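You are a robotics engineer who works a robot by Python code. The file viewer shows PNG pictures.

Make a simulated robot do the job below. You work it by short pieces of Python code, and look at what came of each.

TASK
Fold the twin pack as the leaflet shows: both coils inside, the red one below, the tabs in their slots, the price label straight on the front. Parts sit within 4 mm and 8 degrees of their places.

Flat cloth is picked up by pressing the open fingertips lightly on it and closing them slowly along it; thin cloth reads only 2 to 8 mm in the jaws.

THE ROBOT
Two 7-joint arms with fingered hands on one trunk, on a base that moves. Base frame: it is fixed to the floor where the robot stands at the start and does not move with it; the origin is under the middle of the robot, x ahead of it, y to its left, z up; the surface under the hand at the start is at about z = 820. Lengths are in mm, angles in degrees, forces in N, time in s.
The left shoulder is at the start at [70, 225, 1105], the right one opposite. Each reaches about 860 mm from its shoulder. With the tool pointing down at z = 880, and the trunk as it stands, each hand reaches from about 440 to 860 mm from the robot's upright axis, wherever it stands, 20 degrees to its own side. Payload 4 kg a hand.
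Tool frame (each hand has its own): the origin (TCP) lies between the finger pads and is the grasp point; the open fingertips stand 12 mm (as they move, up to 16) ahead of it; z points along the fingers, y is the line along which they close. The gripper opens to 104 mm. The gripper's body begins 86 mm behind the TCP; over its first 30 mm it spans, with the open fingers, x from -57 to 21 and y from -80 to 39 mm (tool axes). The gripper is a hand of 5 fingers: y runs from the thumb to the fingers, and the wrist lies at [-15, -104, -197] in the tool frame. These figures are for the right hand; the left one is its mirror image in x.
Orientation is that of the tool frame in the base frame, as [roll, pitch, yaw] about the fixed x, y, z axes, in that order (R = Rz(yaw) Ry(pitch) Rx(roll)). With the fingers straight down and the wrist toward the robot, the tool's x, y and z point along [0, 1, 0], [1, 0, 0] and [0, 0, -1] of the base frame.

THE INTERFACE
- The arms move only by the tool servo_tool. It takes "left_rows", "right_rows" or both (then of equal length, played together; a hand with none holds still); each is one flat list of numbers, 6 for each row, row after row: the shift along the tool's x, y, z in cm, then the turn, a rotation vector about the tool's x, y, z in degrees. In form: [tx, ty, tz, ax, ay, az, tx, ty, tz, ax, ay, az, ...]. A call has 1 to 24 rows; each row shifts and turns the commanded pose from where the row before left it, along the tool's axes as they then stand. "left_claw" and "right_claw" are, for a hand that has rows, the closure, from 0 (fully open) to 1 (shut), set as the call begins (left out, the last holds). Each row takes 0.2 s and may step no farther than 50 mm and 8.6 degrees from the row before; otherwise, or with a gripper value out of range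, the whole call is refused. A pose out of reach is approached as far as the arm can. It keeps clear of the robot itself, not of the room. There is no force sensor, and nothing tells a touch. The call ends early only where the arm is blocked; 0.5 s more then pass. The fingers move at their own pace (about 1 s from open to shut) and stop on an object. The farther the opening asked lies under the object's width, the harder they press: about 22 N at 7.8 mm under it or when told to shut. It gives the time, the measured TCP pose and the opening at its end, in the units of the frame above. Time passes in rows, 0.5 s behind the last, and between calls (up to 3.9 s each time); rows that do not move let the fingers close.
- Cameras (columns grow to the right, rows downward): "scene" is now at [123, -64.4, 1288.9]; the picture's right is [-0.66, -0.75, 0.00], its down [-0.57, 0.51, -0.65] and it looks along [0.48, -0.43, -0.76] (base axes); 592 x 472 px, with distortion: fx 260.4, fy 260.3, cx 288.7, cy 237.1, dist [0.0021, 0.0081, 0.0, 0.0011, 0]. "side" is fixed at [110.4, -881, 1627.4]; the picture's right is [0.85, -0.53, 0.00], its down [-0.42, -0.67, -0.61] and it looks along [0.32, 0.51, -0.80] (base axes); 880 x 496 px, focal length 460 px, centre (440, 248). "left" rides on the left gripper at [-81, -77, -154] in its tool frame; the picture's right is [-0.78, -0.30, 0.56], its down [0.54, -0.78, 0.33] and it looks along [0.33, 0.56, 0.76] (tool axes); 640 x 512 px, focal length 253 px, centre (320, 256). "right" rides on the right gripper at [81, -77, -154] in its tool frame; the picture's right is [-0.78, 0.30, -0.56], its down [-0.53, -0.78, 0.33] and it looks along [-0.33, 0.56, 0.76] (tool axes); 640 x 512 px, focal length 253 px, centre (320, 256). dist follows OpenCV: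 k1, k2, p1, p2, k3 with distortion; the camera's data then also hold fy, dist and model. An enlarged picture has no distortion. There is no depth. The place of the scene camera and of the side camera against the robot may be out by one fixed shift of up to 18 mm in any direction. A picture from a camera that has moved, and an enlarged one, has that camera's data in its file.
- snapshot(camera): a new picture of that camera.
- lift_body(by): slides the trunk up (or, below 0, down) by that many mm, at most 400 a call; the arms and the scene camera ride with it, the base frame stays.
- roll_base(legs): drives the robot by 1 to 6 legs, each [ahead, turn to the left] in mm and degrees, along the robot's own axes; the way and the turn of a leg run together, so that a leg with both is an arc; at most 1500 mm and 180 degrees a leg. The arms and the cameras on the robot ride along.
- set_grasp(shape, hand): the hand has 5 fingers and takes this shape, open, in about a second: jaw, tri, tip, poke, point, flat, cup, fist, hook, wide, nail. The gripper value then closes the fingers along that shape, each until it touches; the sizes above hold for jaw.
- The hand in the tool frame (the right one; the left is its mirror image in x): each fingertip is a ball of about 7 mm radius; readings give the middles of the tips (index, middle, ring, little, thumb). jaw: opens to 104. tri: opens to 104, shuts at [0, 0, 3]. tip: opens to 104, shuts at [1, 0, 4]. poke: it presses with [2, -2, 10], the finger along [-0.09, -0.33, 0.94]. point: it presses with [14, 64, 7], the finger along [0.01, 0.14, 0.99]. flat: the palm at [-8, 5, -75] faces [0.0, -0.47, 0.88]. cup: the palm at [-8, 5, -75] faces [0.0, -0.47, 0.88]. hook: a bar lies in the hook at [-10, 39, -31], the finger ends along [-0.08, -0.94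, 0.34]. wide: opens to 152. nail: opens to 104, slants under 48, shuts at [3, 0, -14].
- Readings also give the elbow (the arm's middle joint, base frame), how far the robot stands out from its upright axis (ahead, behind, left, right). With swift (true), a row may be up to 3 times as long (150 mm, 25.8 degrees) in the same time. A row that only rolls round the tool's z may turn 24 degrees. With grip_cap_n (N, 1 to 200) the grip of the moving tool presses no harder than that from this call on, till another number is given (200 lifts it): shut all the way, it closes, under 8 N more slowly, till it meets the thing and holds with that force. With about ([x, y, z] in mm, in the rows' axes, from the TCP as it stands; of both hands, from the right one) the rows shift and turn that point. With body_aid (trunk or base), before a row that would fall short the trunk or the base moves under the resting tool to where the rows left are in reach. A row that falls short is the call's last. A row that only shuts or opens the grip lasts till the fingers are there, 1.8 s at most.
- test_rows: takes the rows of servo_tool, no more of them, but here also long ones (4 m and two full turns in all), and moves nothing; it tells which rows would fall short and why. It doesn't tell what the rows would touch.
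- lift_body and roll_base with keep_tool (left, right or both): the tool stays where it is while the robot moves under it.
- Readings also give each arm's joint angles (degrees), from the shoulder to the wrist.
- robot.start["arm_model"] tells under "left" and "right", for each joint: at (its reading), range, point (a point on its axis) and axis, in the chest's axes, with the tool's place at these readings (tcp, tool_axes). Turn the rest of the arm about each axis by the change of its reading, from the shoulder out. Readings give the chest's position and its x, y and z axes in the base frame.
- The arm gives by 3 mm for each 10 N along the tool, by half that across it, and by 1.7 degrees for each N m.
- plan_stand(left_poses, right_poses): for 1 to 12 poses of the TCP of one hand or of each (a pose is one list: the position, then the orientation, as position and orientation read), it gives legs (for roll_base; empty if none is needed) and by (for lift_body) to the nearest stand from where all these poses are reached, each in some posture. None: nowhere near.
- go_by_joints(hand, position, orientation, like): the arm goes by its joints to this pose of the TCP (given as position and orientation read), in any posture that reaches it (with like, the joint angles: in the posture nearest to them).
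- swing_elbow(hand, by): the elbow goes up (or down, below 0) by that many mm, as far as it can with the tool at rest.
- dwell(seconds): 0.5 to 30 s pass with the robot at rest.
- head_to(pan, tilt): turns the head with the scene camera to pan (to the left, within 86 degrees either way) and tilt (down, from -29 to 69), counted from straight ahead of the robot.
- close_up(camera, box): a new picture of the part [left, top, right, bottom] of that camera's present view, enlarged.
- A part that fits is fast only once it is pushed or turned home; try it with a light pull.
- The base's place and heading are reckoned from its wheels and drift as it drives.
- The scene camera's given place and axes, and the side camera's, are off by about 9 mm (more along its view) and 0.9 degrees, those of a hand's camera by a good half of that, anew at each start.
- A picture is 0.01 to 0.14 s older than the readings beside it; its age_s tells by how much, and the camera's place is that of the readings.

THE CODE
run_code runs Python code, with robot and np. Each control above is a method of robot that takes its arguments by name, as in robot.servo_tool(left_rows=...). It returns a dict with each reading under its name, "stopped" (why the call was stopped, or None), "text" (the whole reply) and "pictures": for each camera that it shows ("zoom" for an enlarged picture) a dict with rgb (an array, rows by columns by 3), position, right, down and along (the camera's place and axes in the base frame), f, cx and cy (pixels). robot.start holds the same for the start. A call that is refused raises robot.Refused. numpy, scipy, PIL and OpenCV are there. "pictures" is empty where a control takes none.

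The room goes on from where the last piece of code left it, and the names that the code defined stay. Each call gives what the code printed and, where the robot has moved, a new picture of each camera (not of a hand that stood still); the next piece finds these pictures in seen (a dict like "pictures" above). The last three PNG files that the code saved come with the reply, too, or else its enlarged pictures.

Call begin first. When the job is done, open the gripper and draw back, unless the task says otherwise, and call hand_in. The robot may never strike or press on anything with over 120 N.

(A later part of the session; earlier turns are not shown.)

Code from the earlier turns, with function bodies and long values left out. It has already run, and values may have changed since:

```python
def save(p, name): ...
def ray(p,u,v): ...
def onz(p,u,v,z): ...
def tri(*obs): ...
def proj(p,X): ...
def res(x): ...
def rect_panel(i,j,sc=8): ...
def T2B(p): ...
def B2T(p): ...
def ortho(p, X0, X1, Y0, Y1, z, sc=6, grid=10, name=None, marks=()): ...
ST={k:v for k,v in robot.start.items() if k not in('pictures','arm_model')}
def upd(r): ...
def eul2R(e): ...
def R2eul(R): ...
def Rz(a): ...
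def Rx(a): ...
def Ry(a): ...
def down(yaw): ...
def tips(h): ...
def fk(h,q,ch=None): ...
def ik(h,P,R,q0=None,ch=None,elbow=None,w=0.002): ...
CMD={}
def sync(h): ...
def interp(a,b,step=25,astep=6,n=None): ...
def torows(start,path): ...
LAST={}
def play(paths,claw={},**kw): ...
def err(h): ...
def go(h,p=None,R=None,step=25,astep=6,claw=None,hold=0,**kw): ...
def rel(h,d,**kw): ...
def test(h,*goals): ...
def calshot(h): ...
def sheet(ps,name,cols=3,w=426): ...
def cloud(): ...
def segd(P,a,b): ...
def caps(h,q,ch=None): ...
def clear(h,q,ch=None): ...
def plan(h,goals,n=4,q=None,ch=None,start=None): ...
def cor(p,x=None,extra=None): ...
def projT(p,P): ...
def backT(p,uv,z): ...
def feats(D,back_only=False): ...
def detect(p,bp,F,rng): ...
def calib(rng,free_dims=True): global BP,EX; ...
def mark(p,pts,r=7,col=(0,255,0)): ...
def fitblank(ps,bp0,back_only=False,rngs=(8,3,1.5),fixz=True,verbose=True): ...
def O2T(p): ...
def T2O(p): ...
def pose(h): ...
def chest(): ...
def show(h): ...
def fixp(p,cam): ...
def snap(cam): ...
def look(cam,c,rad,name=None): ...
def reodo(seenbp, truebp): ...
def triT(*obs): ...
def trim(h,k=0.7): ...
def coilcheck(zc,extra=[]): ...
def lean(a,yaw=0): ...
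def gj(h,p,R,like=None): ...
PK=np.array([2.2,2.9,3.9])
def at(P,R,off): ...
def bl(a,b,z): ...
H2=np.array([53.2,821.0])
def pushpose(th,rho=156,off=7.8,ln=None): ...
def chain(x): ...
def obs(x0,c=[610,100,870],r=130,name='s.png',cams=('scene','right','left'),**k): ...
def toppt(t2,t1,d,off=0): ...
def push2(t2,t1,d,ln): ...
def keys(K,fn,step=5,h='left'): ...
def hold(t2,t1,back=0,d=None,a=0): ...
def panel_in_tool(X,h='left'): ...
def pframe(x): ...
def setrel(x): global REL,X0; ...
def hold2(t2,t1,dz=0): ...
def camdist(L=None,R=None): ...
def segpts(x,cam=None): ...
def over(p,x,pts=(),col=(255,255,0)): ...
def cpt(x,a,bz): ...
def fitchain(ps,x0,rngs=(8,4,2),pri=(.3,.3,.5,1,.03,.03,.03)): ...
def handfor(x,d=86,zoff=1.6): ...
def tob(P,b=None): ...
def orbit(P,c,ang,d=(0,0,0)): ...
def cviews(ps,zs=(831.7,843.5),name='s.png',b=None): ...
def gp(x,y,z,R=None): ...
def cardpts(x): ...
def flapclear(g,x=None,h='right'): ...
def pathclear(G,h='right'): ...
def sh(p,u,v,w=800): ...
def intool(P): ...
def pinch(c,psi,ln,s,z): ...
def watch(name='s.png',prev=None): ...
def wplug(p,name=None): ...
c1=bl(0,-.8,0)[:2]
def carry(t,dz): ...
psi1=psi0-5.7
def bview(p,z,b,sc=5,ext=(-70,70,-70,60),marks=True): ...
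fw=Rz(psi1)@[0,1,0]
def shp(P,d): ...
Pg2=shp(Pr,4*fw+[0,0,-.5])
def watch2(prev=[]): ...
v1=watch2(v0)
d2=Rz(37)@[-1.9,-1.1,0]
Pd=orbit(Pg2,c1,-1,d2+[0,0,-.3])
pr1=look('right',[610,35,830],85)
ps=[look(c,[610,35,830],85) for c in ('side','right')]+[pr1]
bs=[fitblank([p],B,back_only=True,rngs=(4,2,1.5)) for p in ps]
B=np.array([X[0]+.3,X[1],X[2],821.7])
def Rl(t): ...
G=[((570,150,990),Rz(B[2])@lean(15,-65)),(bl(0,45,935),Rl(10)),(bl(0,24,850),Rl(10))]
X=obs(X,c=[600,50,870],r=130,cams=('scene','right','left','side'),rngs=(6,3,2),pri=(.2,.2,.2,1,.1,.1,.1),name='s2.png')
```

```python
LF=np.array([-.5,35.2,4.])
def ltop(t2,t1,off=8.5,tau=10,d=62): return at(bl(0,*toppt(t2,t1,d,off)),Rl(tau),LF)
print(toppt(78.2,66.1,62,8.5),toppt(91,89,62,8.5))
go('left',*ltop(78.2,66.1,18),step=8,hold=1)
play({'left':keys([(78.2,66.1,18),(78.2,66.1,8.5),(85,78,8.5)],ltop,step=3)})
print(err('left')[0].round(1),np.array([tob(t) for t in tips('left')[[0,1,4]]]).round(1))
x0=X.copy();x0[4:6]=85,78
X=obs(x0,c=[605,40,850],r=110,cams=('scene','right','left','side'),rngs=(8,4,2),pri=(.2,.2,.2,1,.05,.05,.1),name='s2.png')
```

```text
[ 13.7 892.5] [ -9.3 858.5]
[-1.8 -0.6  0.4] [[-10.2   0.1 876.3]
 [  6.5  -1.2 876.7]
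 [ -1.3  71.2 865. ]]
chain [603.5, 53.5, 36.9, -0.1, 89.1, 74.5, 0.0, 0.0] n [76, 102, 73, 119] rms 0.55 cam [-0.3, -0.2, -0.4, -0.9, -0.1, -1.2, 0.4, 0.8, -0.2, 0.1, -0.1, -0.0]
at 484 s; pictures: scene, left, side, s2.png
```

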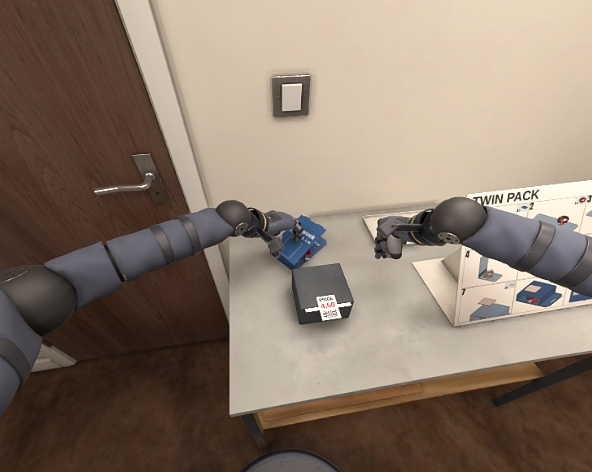

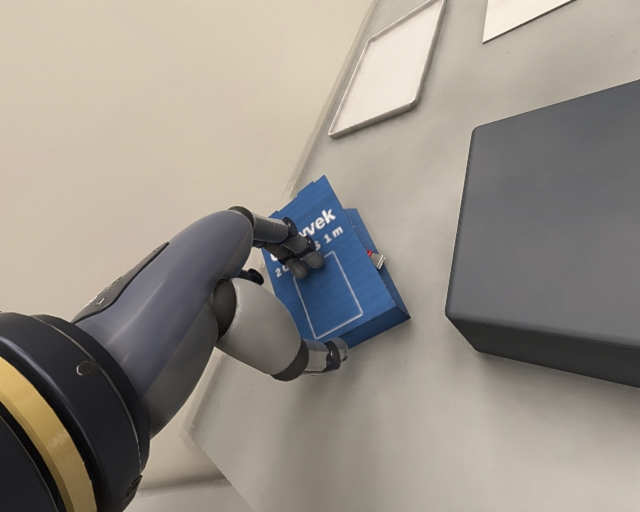

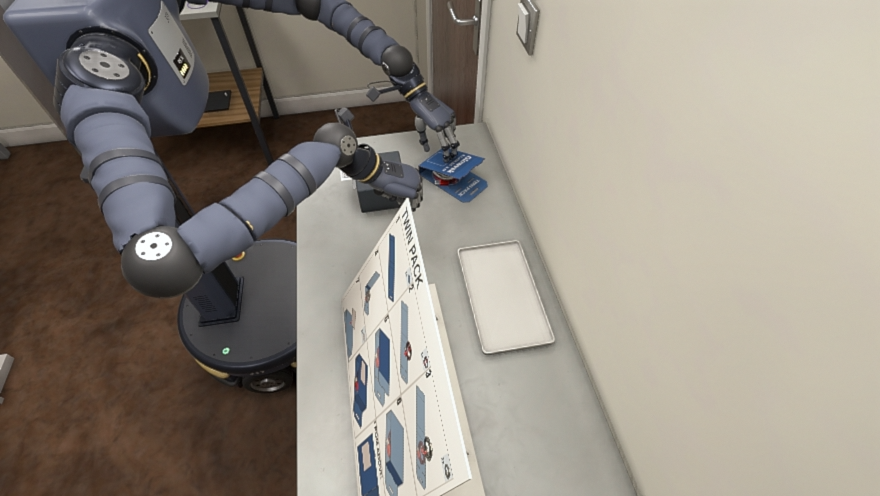

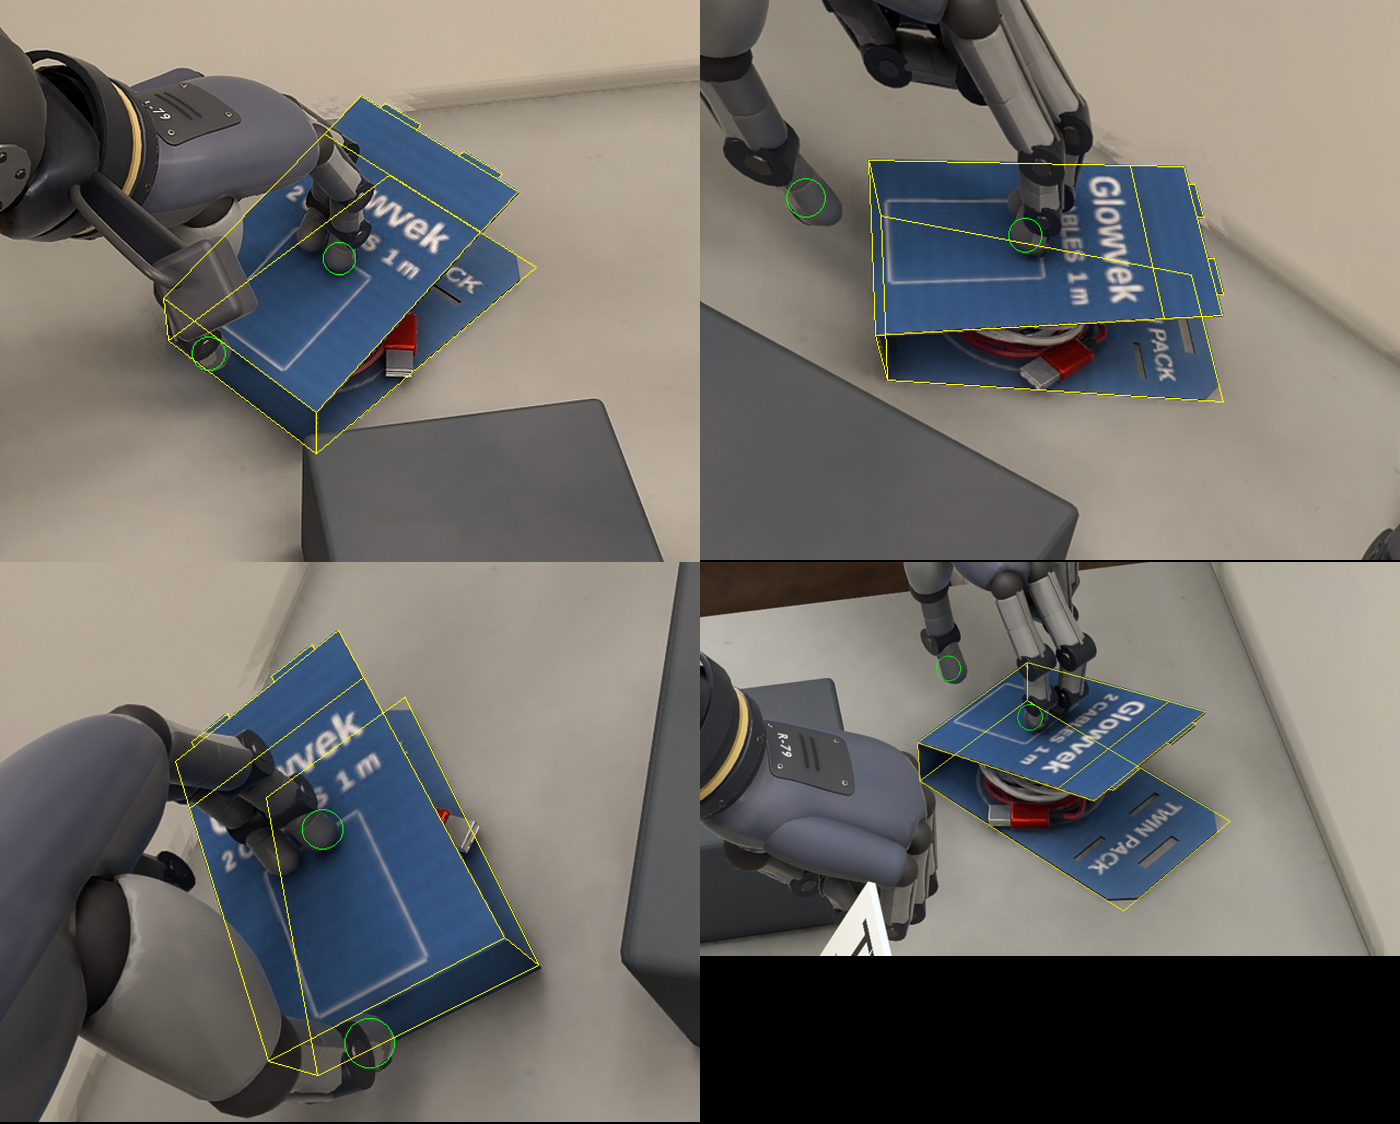

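```python
play({'left':keys([(85,78,8.5),(89,89,8.5)],ltop,step=2.5)+[ltop(89,89)]})
print(err('left')[0].round(1),np.array([tob(t) for t in tips('left')[[0,1,4]]]).round(1))
x0=X.copy();x0[4:6]=94,85
X=obs(x0,c=[605,40,840],r=100,cams=('scene','right','left','side'),rngs=(8,4,2),pri=(.2,.2,.2,1,.05,.05,.1),name='s2.png')
```

```text
[0.6 0.5 1.4] [[ -7.6  -7.4 861.8]
 [  9.1  -8.6 862.2]
 [  1.4  63.7 850.5]]
chain [603.5, 53.4, 36.9, -0.3, 96.0, 81.7, 0.5, 0.1] n [76, 109, 63, 106] rms 0.58 cam [-0.2, -0.2, -0.2, -0.6, -0.3, -0.9, -0.3, 0.4, -0.5, 0.2, 0.0, 0.0]
at 486 s; pictures: scene, left, side, s2.png
```

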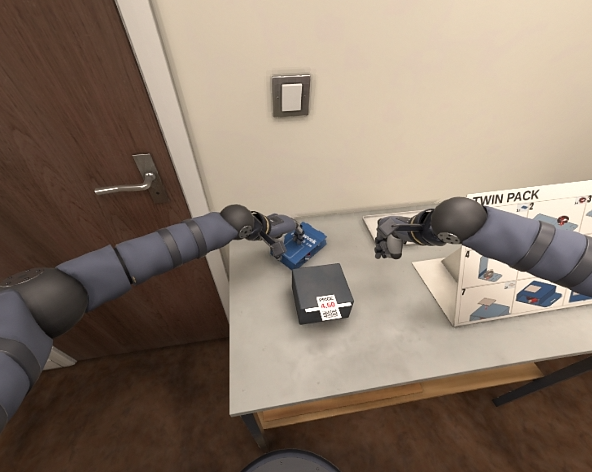

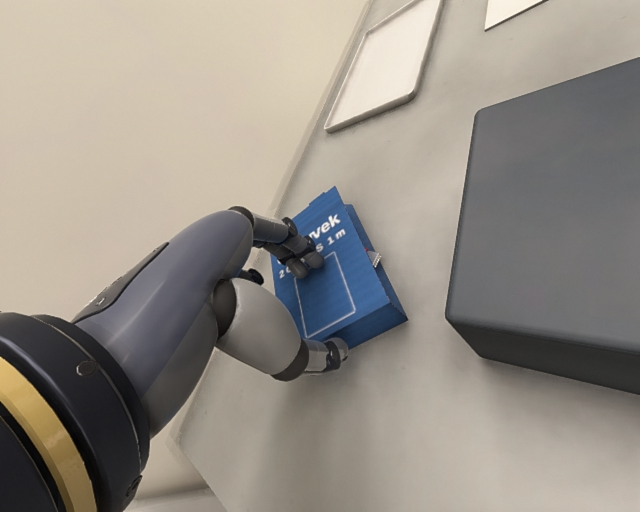

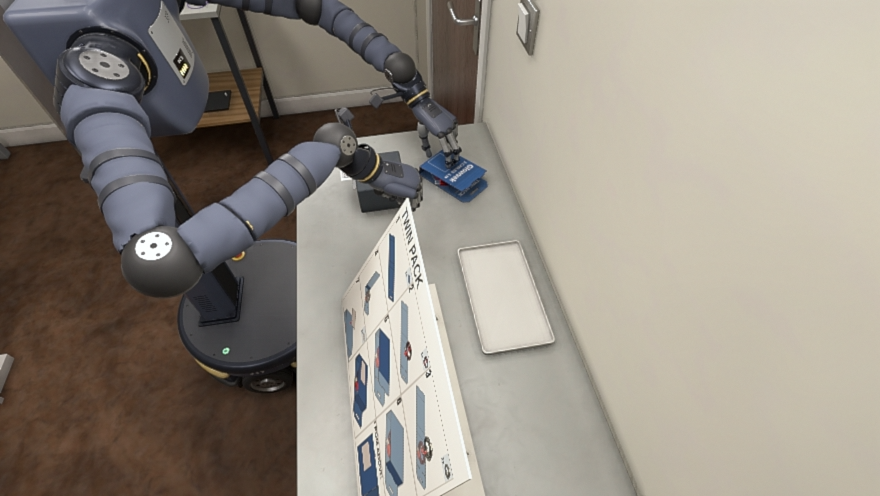

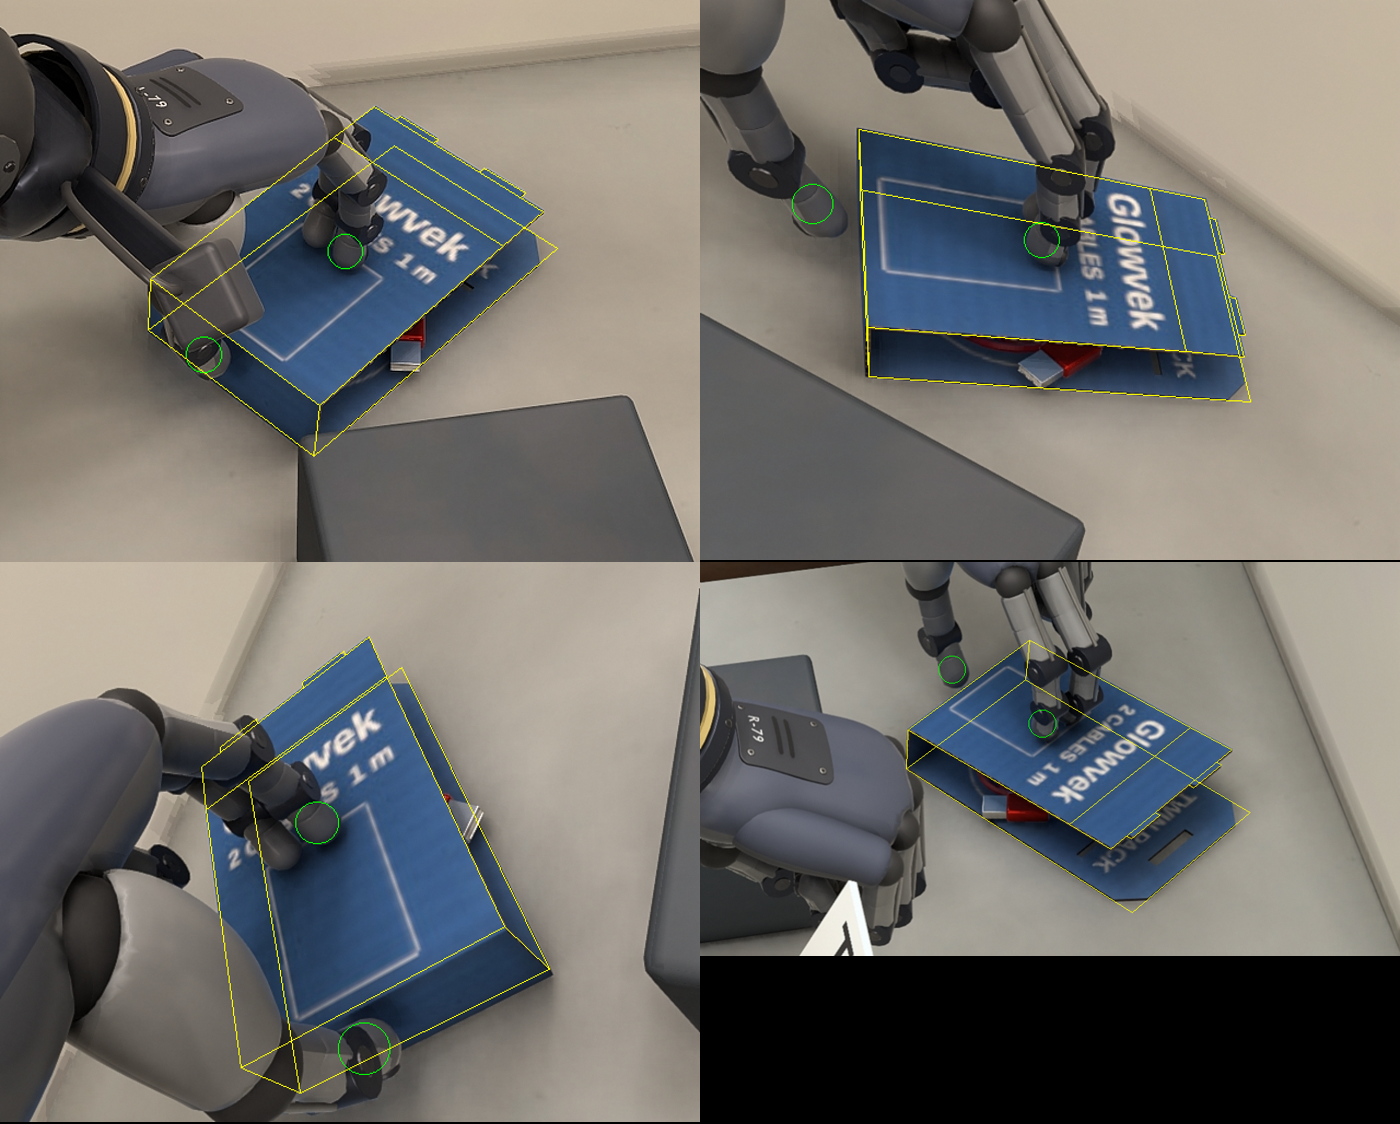

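```python
B=np.array([X[0],X[1],X[2],821.7])
Rr=Rz(20)@lean(-26)
def rtip(b,z,a=0): return at(bl(a+3,b+.4,z-1.3),Rr,PK)
G=[((530,-100,935),lean(-4)),((610,-55,910),Rz(10)@lean(-16)),rtip(-82,880)]
plan('right',G+[rtip(-80,850),rtip(-65,833)]);print([round(camdist(R=g)) for g in G+[rtip(-80,850),rtip(-55,845)]])
for g,s in zip(G,(18,15,10)): go('right',*g,step=s,astep=4)
go('right',*rtip(-81,868),step=5,hold=2)
print(tob(tips('right')[0]).round(1),err('right')[0].round(1),err('left')[0].round(1))
def O(x0,c=None,r=95,cams=('scene','right','left','side'),rngs=(6,3,2),pri=(.2,.2,.2,1,.05,.05,.05)):
    global X
    ps=[look(cam,bl(0,-20,838) if c is None else c,r*(1.1 if cam=='scene' else 1)) for cam in cams]
    X=fitchain(ps,x0,rngs=rngs,pri=pri);LAST['ps']=ps
    sheet([over(p,X,np.r_[tips('left')[[0,4]],tips('right')[[0]]]) for p in ps],'s.png',2,760)
    C=chain(X);print('c1',C[2].round(1),'c3',C[3].round(1),'tab',C[5].round(1),'R',tob(tips('right')[0],X).round(1),'L',tob(tips('left')[0],X).round(1),tob(tips('left')[4],X).round(1))
O(X)
```

```text
[ 60.  57. -64. 106.  50. -65.  49.] e 0.0 elb [ 188. -328. 1113.] {'leaflet': (78, 'wrist'), 'disp': (116, 'palm'), 'table': (156, 'palm'), 'wall': (195, 'palm'), 'stand': (191, 'palm')}
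[ 60.  44. -62.  80.  69. -53.  25.] e 0.0 elb [ 240. -277. 1088.] {'leaflet': (38, 'fore'), 'disp': (117, 'palm'), 'table': (132, 'palm'), 'wall': (108, 'palm'), 'stand': (209, 'palm')}
[ 61.  28. -55.  52.  88. -54.  -7.] e 0.0 elb [ 285. -205. 1070.] {'leaflet': (33, 'fore'), 'disp': (126, 'wrist'), 'table': (95, 'palm'), 'wall': (54, 'palm'), 'stand': (196, 'upper')}
[ 59.  27. -55.  48.  89. -52. -11.] e 0.0 elb [ 284. -195. 1058.] {'leaflet': (42, 'fore'), 'disp': (113, 'wrist'), 'table': (65, 'palm'), 'wall': (55, 'palm'), 'stand': (184, 'fore')}
[ 57.  27. -56.  50.  88. -50.  -9.] e 0.0 elb [ 279. -195. 1048.] {'leaflet': (46, 'fore'), 'disp': (94, 'wrist'), 'table': (48, 'palm'), 'wall': (58, 'palm'), 'stand': (176, 'fore')}
[170, 179, 196, 188, 162]
[  0.8 -80.5 868.1] [ 1.4 -0.3  0.3] [0.7 0.3 1.4]
chain [603.6, 53.8, 36.8, -0.6, 96.3, 81.5, 0.9, -0.1] n [76, 66, 63, 39] rms 0.57 cam [0.1, -0.7, 0.1, -0.7, 1.2, -1.4, -0.6, 0.1, -0.0, 0.2, -0.1, -0.0]
c1 [ 50.3 848.2] c3 [-59.6 853.6] tab [-89.1 854.6] R [  0.7 -80.8 868.1] L [ -8.   -7.4 861.8] [  0.8  63.7 850.4]
at 492 s; pictures: scene, right, side, s.png
```

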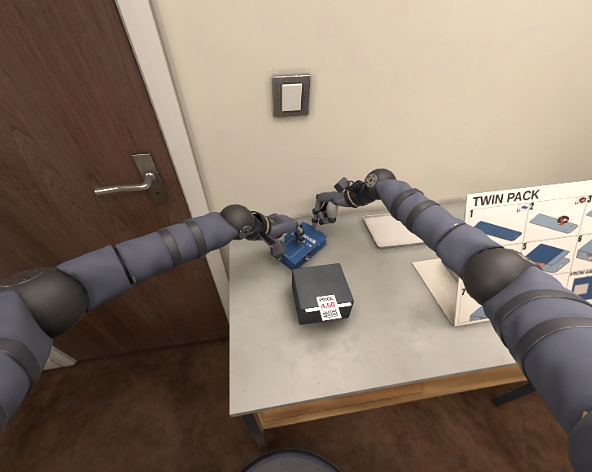

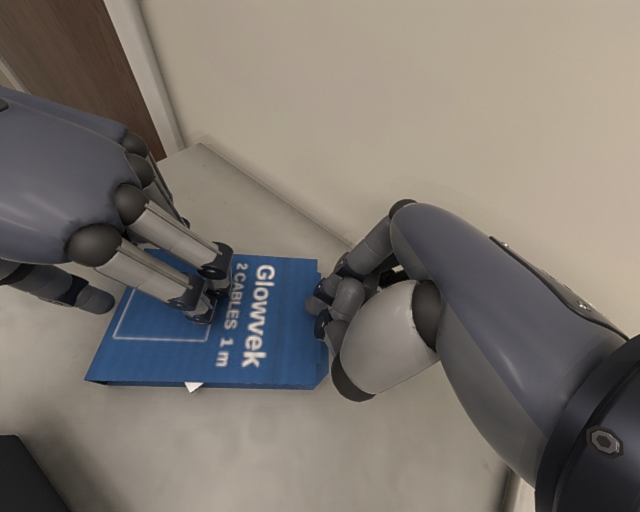

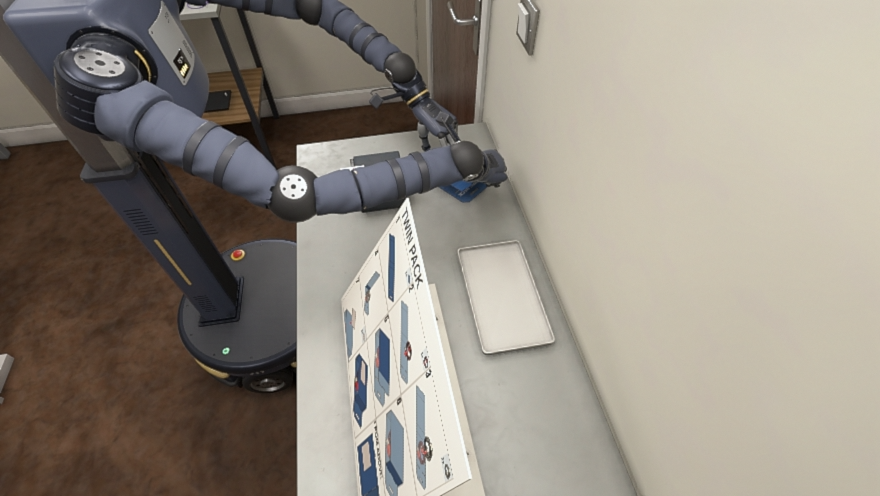

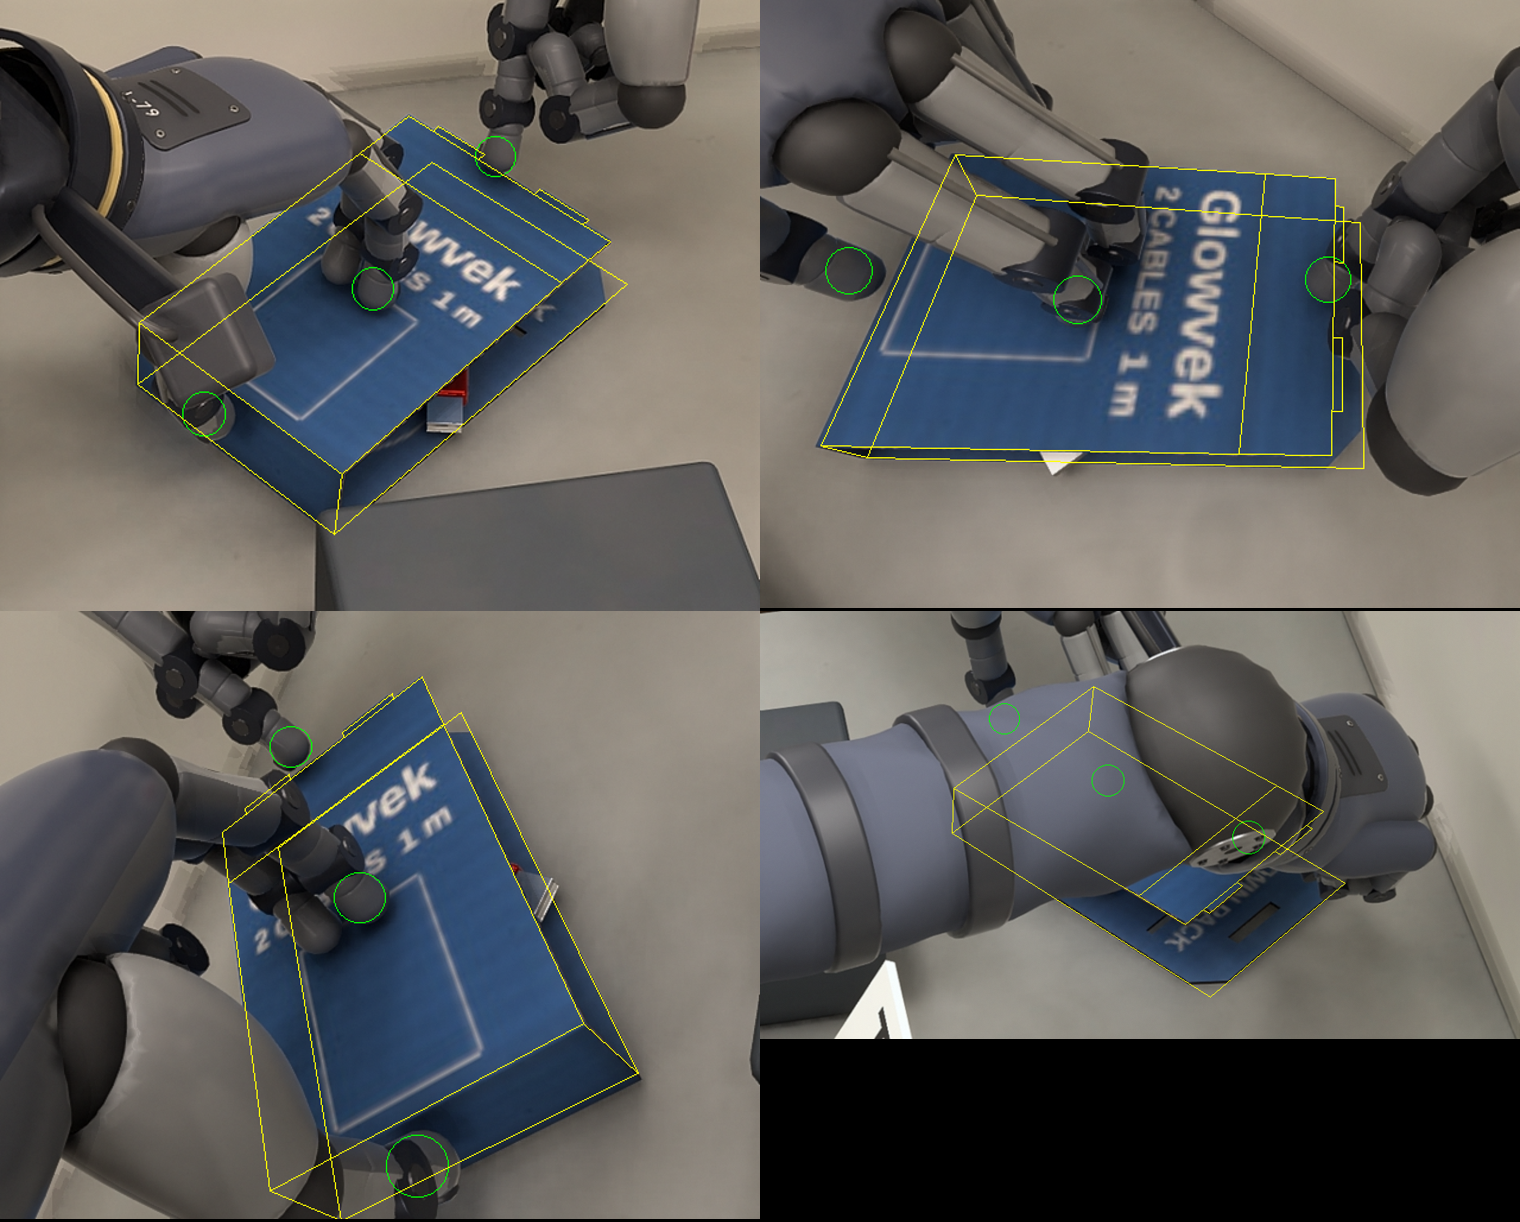

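```python
go('left',claw=0.49,hold=3)
print(ST['left_gripper_width'],np.round(ST['left_fingertips'],1)[[0,1,4]].tolist())
Lm=CMD['left'][0]+CMD['left'][1]@[-.5,33.2,4];Lb=tob(Lm);print(Lb)
LF2=np.array([-.5,33.2,4])
def lpose(db,dz,tau): return at(bl(Lb[0],Lb[1]+db,Lb[2]+dz),Rl(tau),LF2)
go('left',*lpose(0,-4,9),step=1.5,hold=2);print(err('left')[0].round(1))
x0=X.copy();x0[3]=0;x0[4:6]=95,86
O(x0,cams=('scene','right','left'),pri=(.2,.2,.2,5,.05,.05,.05))
go('left',*lpose(0,-7,8),step=1.5,hold=2);print(err('left')[0].round(1))
O(X,cams=('scene','right','left'),pri=(.2,.2,.2,5,.05,.05,.05))
```

```text
52.1 [[-8.4, 33.5, 4.4], [8.5, 32.5, 3.7], [-0.4, -34.5, 2.6]]
[ -0.1  -5.5 860.3]
[-0.9  0.6  0.8]
chain [604.3, 51.8, 37.9, -0.0, 112.2, 68.4, 2.2, -0.0] n [77, 78, 62] rms 0.76 cam [0.4, -0.9, 0.6, -0.0, 1.0, -1.4, -0.4, -0.2, 0.1]
c1 [ 42.3 847.7] c3 [-67.7 846.7] tab [-97.3 845.3] R [ -0.3 -78.6 868.4] L [ -8.1  -2.9 857. ] [  0.9  64.4 847.8]
[-1.7 -0.7  2.8]
chain [608.2, 47.2, 37.8, -0.1, 100.8, 80.5, 0.2, -0.1] n [78, 62, 60] rms 0.57 cam [0.2, -0.8, 0.2, -0.2, 0.9, -0.9, 0.0, -0.2, 0.4]
c1 [ 47.8 849.1] c3 [-62.2 846.7] tab [-91.8 845.9] R [ -0.4 -72.4 870. ] L [-10.9   2.8 856.2] [ -0.8  69.9 847.6]
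at 495 s; pictures: scene, left, side, s.png
```

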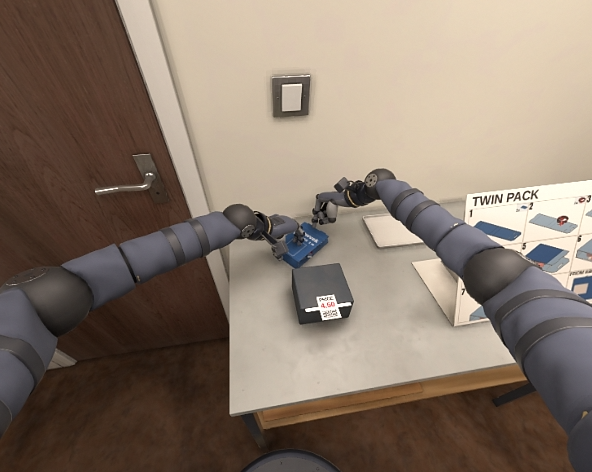

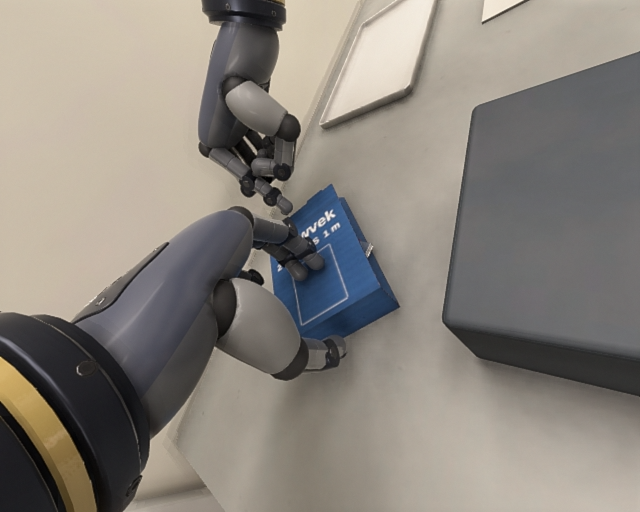

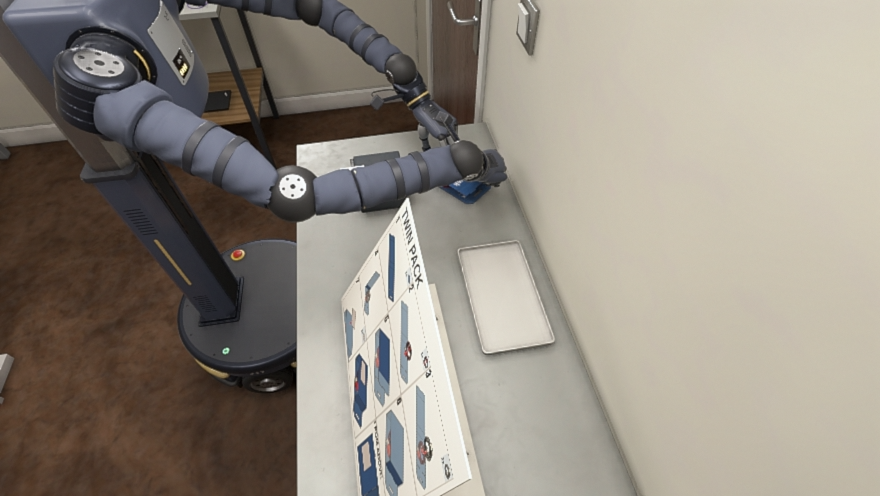

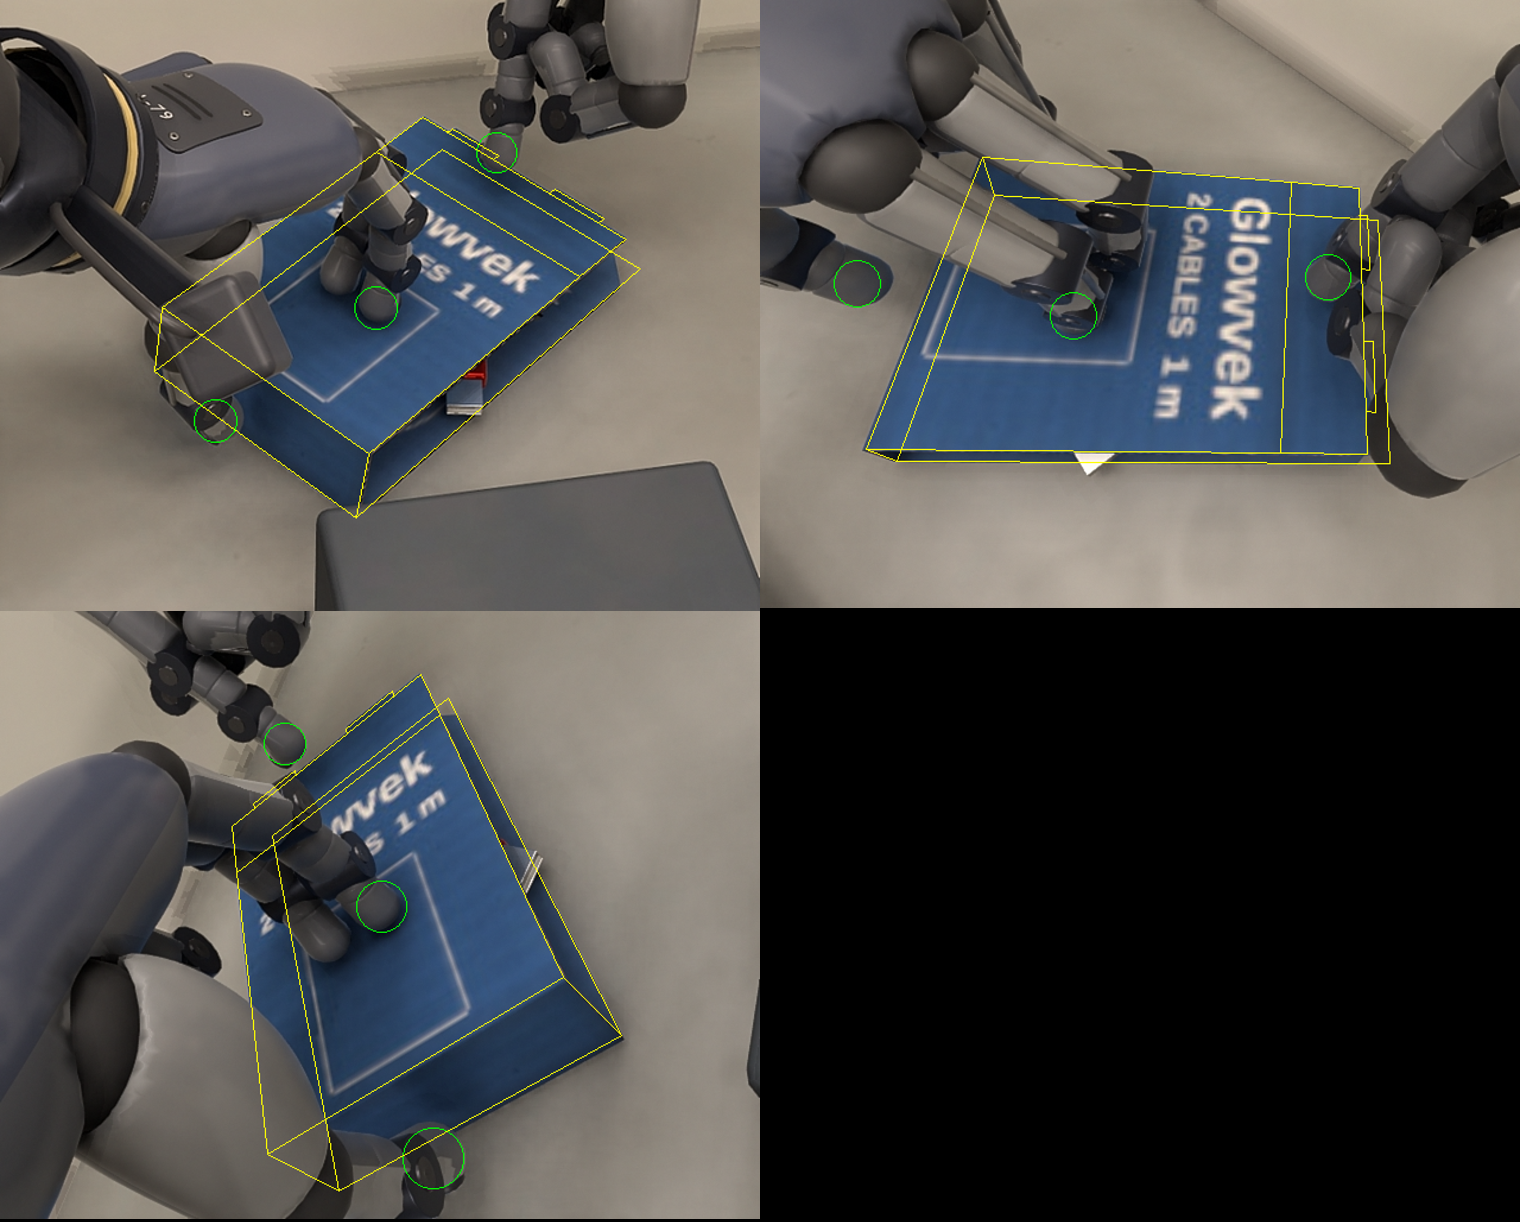

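```python
B=np.array([X[0],X[1],X[2],821.7])
go('right',*rtip(-115,885),step=8)
print(clear('right',ST['right_joint angles']))
p0,R0=CMD['left'];ub=Rz(B[2])@[0,1,0]
path=[(p0+[0,0,z]+ub*db,R0) for z,db in [(1.5,0),(3,0),(5,.3),(8,1.2),(12,3),(16,5),(20,7.5),(24,10),(28,13),(32,16),(37,19),(44,22),(52,24)]]
play({'left':path})
x0=X.copy();x0[4:7]=79,66,0
O(x0,c=bl(0,-10,860),r=125,cams=('scene','right','left'),rngs=(10,5,2),pri=(.2,.2,.2,5,.05,.05,.05))
B=np.array([X[0],X[1],X[2],821.7])
ps=LAST['ps'];sheet([bview(p,831.7+p['dd'][2],np.r_[X[:2]+p['dd'][:2],X[2]],sc=4) for p in ps],'s2.png',3,520)
```

```text
{'leaflet': (38, 'fore'), 'disp': (166, 'wrist'), 'table': (101, 'palm'), 'wall': (27, 'palm'), 'stand': (209, 'fore')}
chain [608.8, 46.7, 37.8, -0.2, 82.3, 68.3, -0.2, 0.0] n [94, 102, 78] rms 0.49 cam [-0.1, -0.8, -0.1, -0.1, 1.2, -0.6, 0.2, -0.4, 0.1]
c1 [ 57.2 849.1] c3 [-38.5 903.4] tab [-64.1 918.1] R [  -1.  -113.9  885.4] L [ -9.2  27.9 906.2] [  0.7  95.1 898.1]
at 500 s; pictures: scene, right, left, side, s.png, s2.png
```

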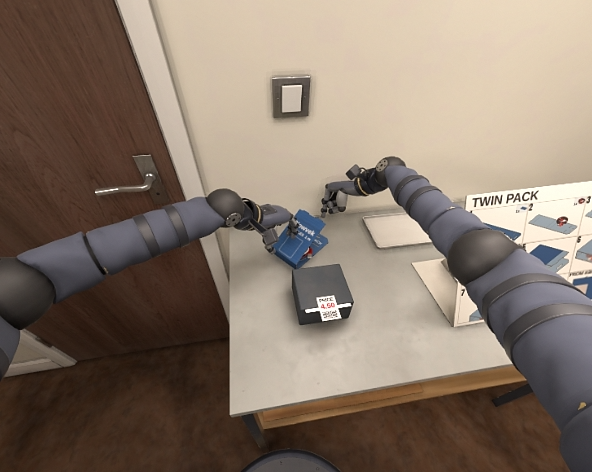

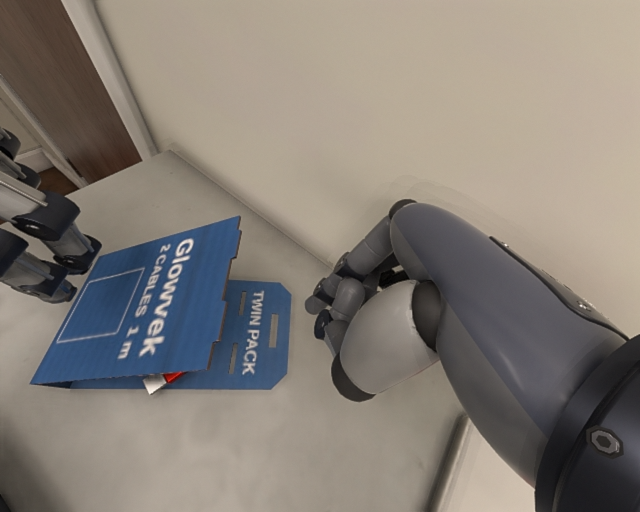

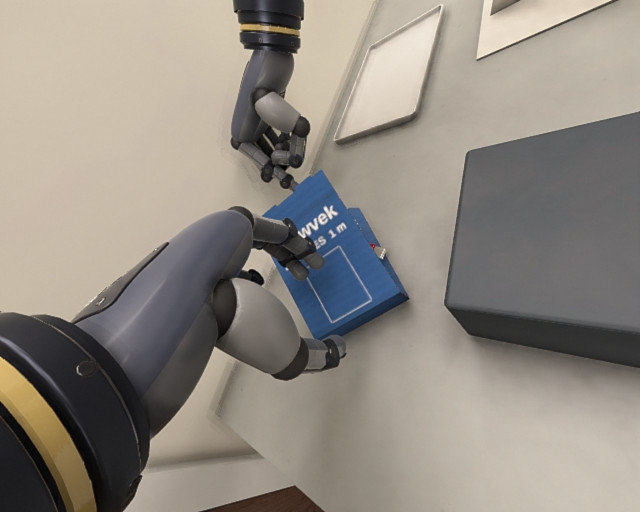

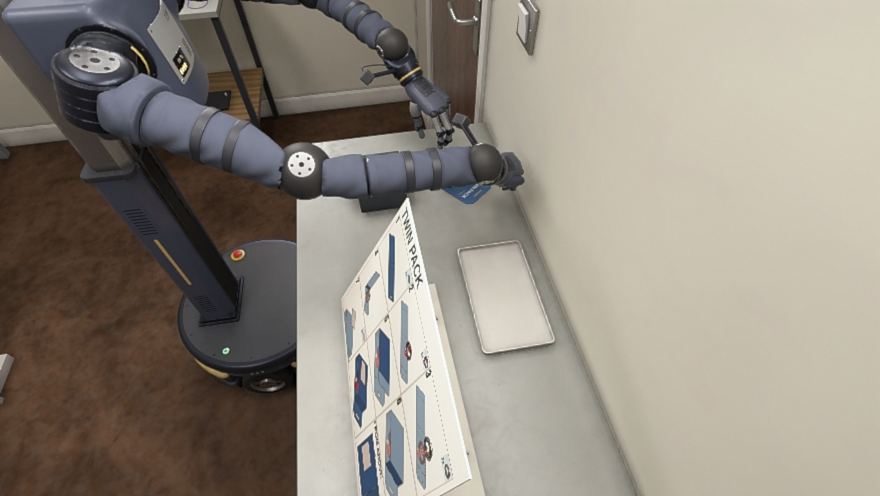

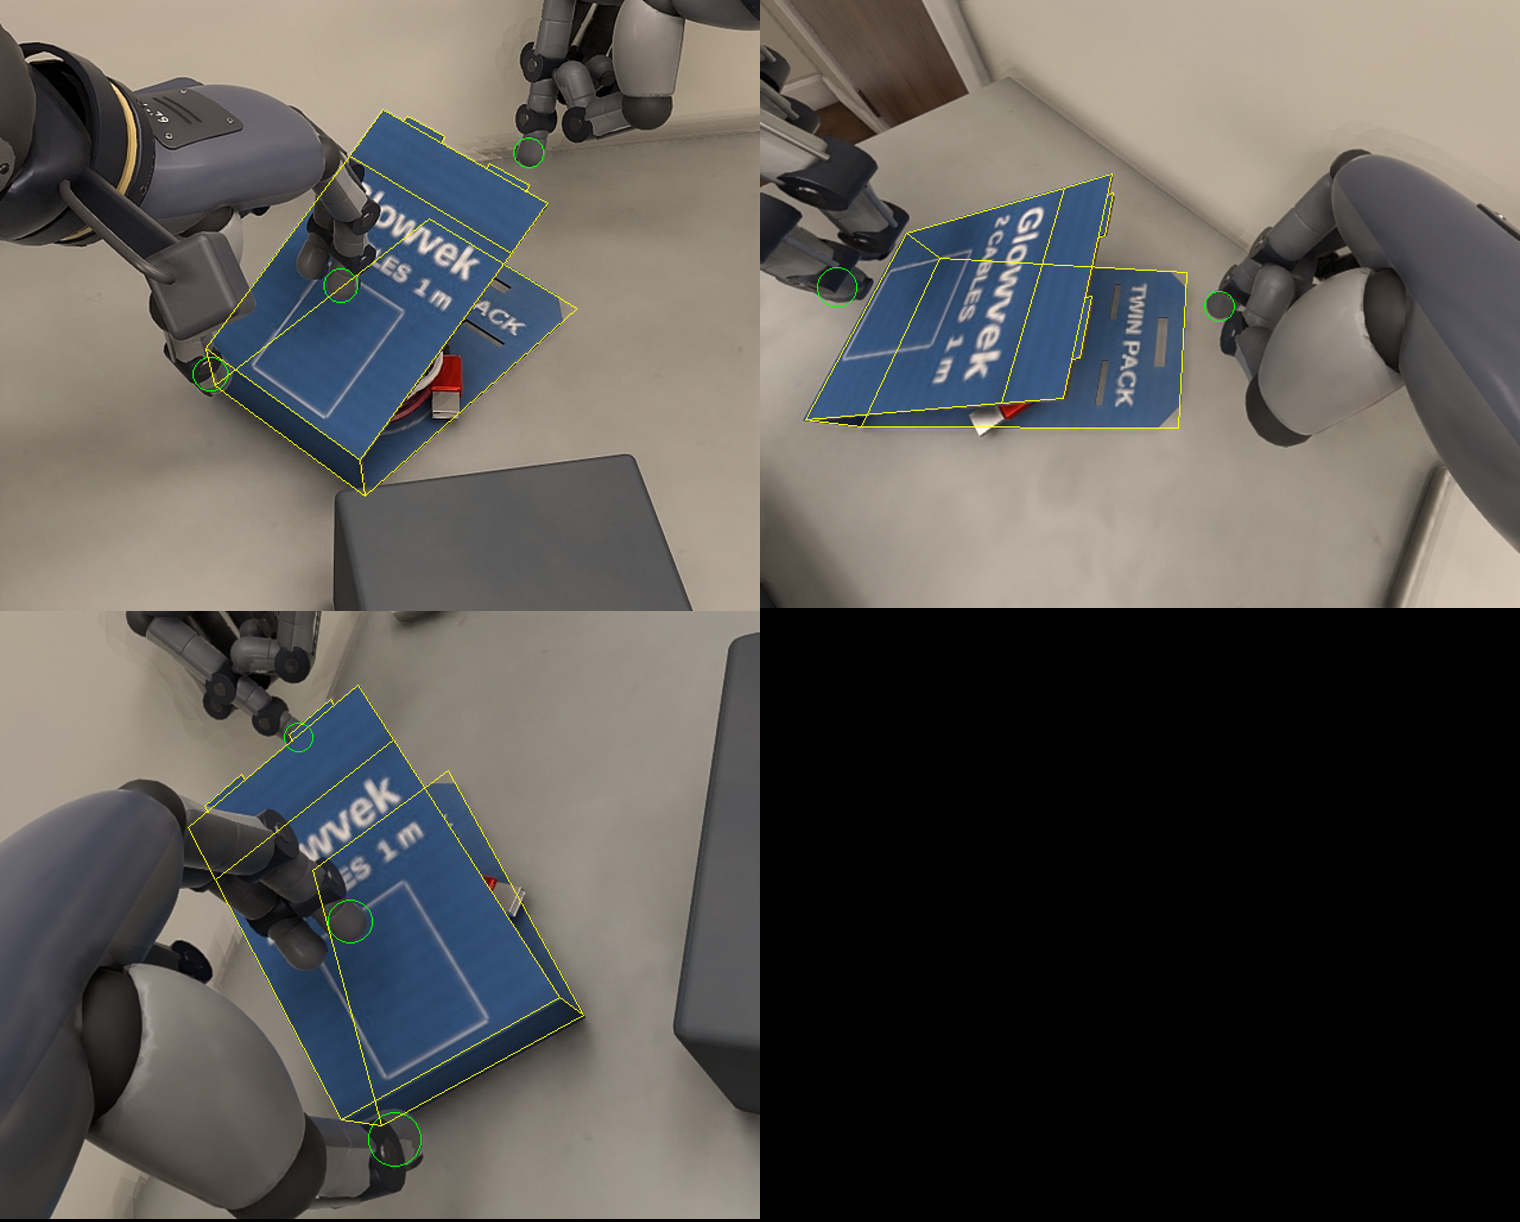

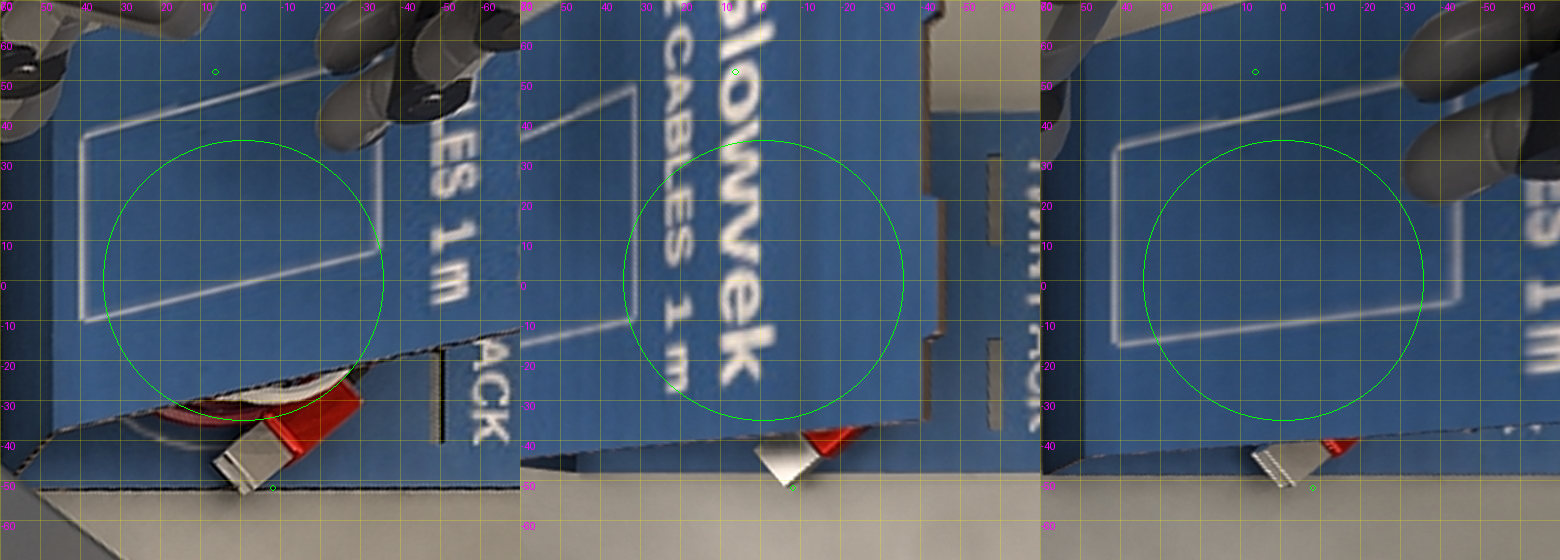

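```python
G=[((620,-62,905),Rz(10)@lean(-16)),((530,-105,935),lean(-4)),((470,-122,925),lean(-5))]
plan('right',G)
for g in G: go('right',*g,step=18,astep=4)
ps=[look(c,[615,30,830],85) for c in ('side','right')]
bs=[fitblank([p],B,back_only=True,rngs=(4,2,1.5)) for p in ps]
sheet([bview(p,z,b,sc=4) for z in(831.7,843.5) for p,b in zip(ps,bs)],'s2.png',2,520)
```

```text
[ 59.  42. -60.  76.  69. -53.  21.] e 0.0 elb [ 243. -270. 1084.] {'leaflet': (22, 'fore'), 'disp': (132, 'wrist'), 'table': (107, 'palm'), 'wall': (46, 'palm'), 'stand': (204, 'upper')}
[ 57.  57. -61. 106.  50. -66.  48.] e 0.0 elb [ 184. -327. 1108.] {'leaflet': (40, 'fore'), 'disp': (120, 'palm'), 'table': (137, 'palm'), 'wall': (123, 'palm'), 'stand': (205, 'palm')}
[ 51.  68. -60. 117.  49. -62.  53.] e 0.0 elb [ 131. -358. 1125.] {'leaflet': (76, 'wrist'), 'disp': (117, 'palm'), 'table': (153, 'palm'), 'wall': (210, 'palm'), 'stand': (186, 'palm')}
blank [609.51, 46.17, 37.88, 821.7] n [86] rms 0.19
blank [609.56, 46.05, 37.88, 821.7] n [70] rms 0.39
at 505 s; pictures: scene, right, side, s2.png
```

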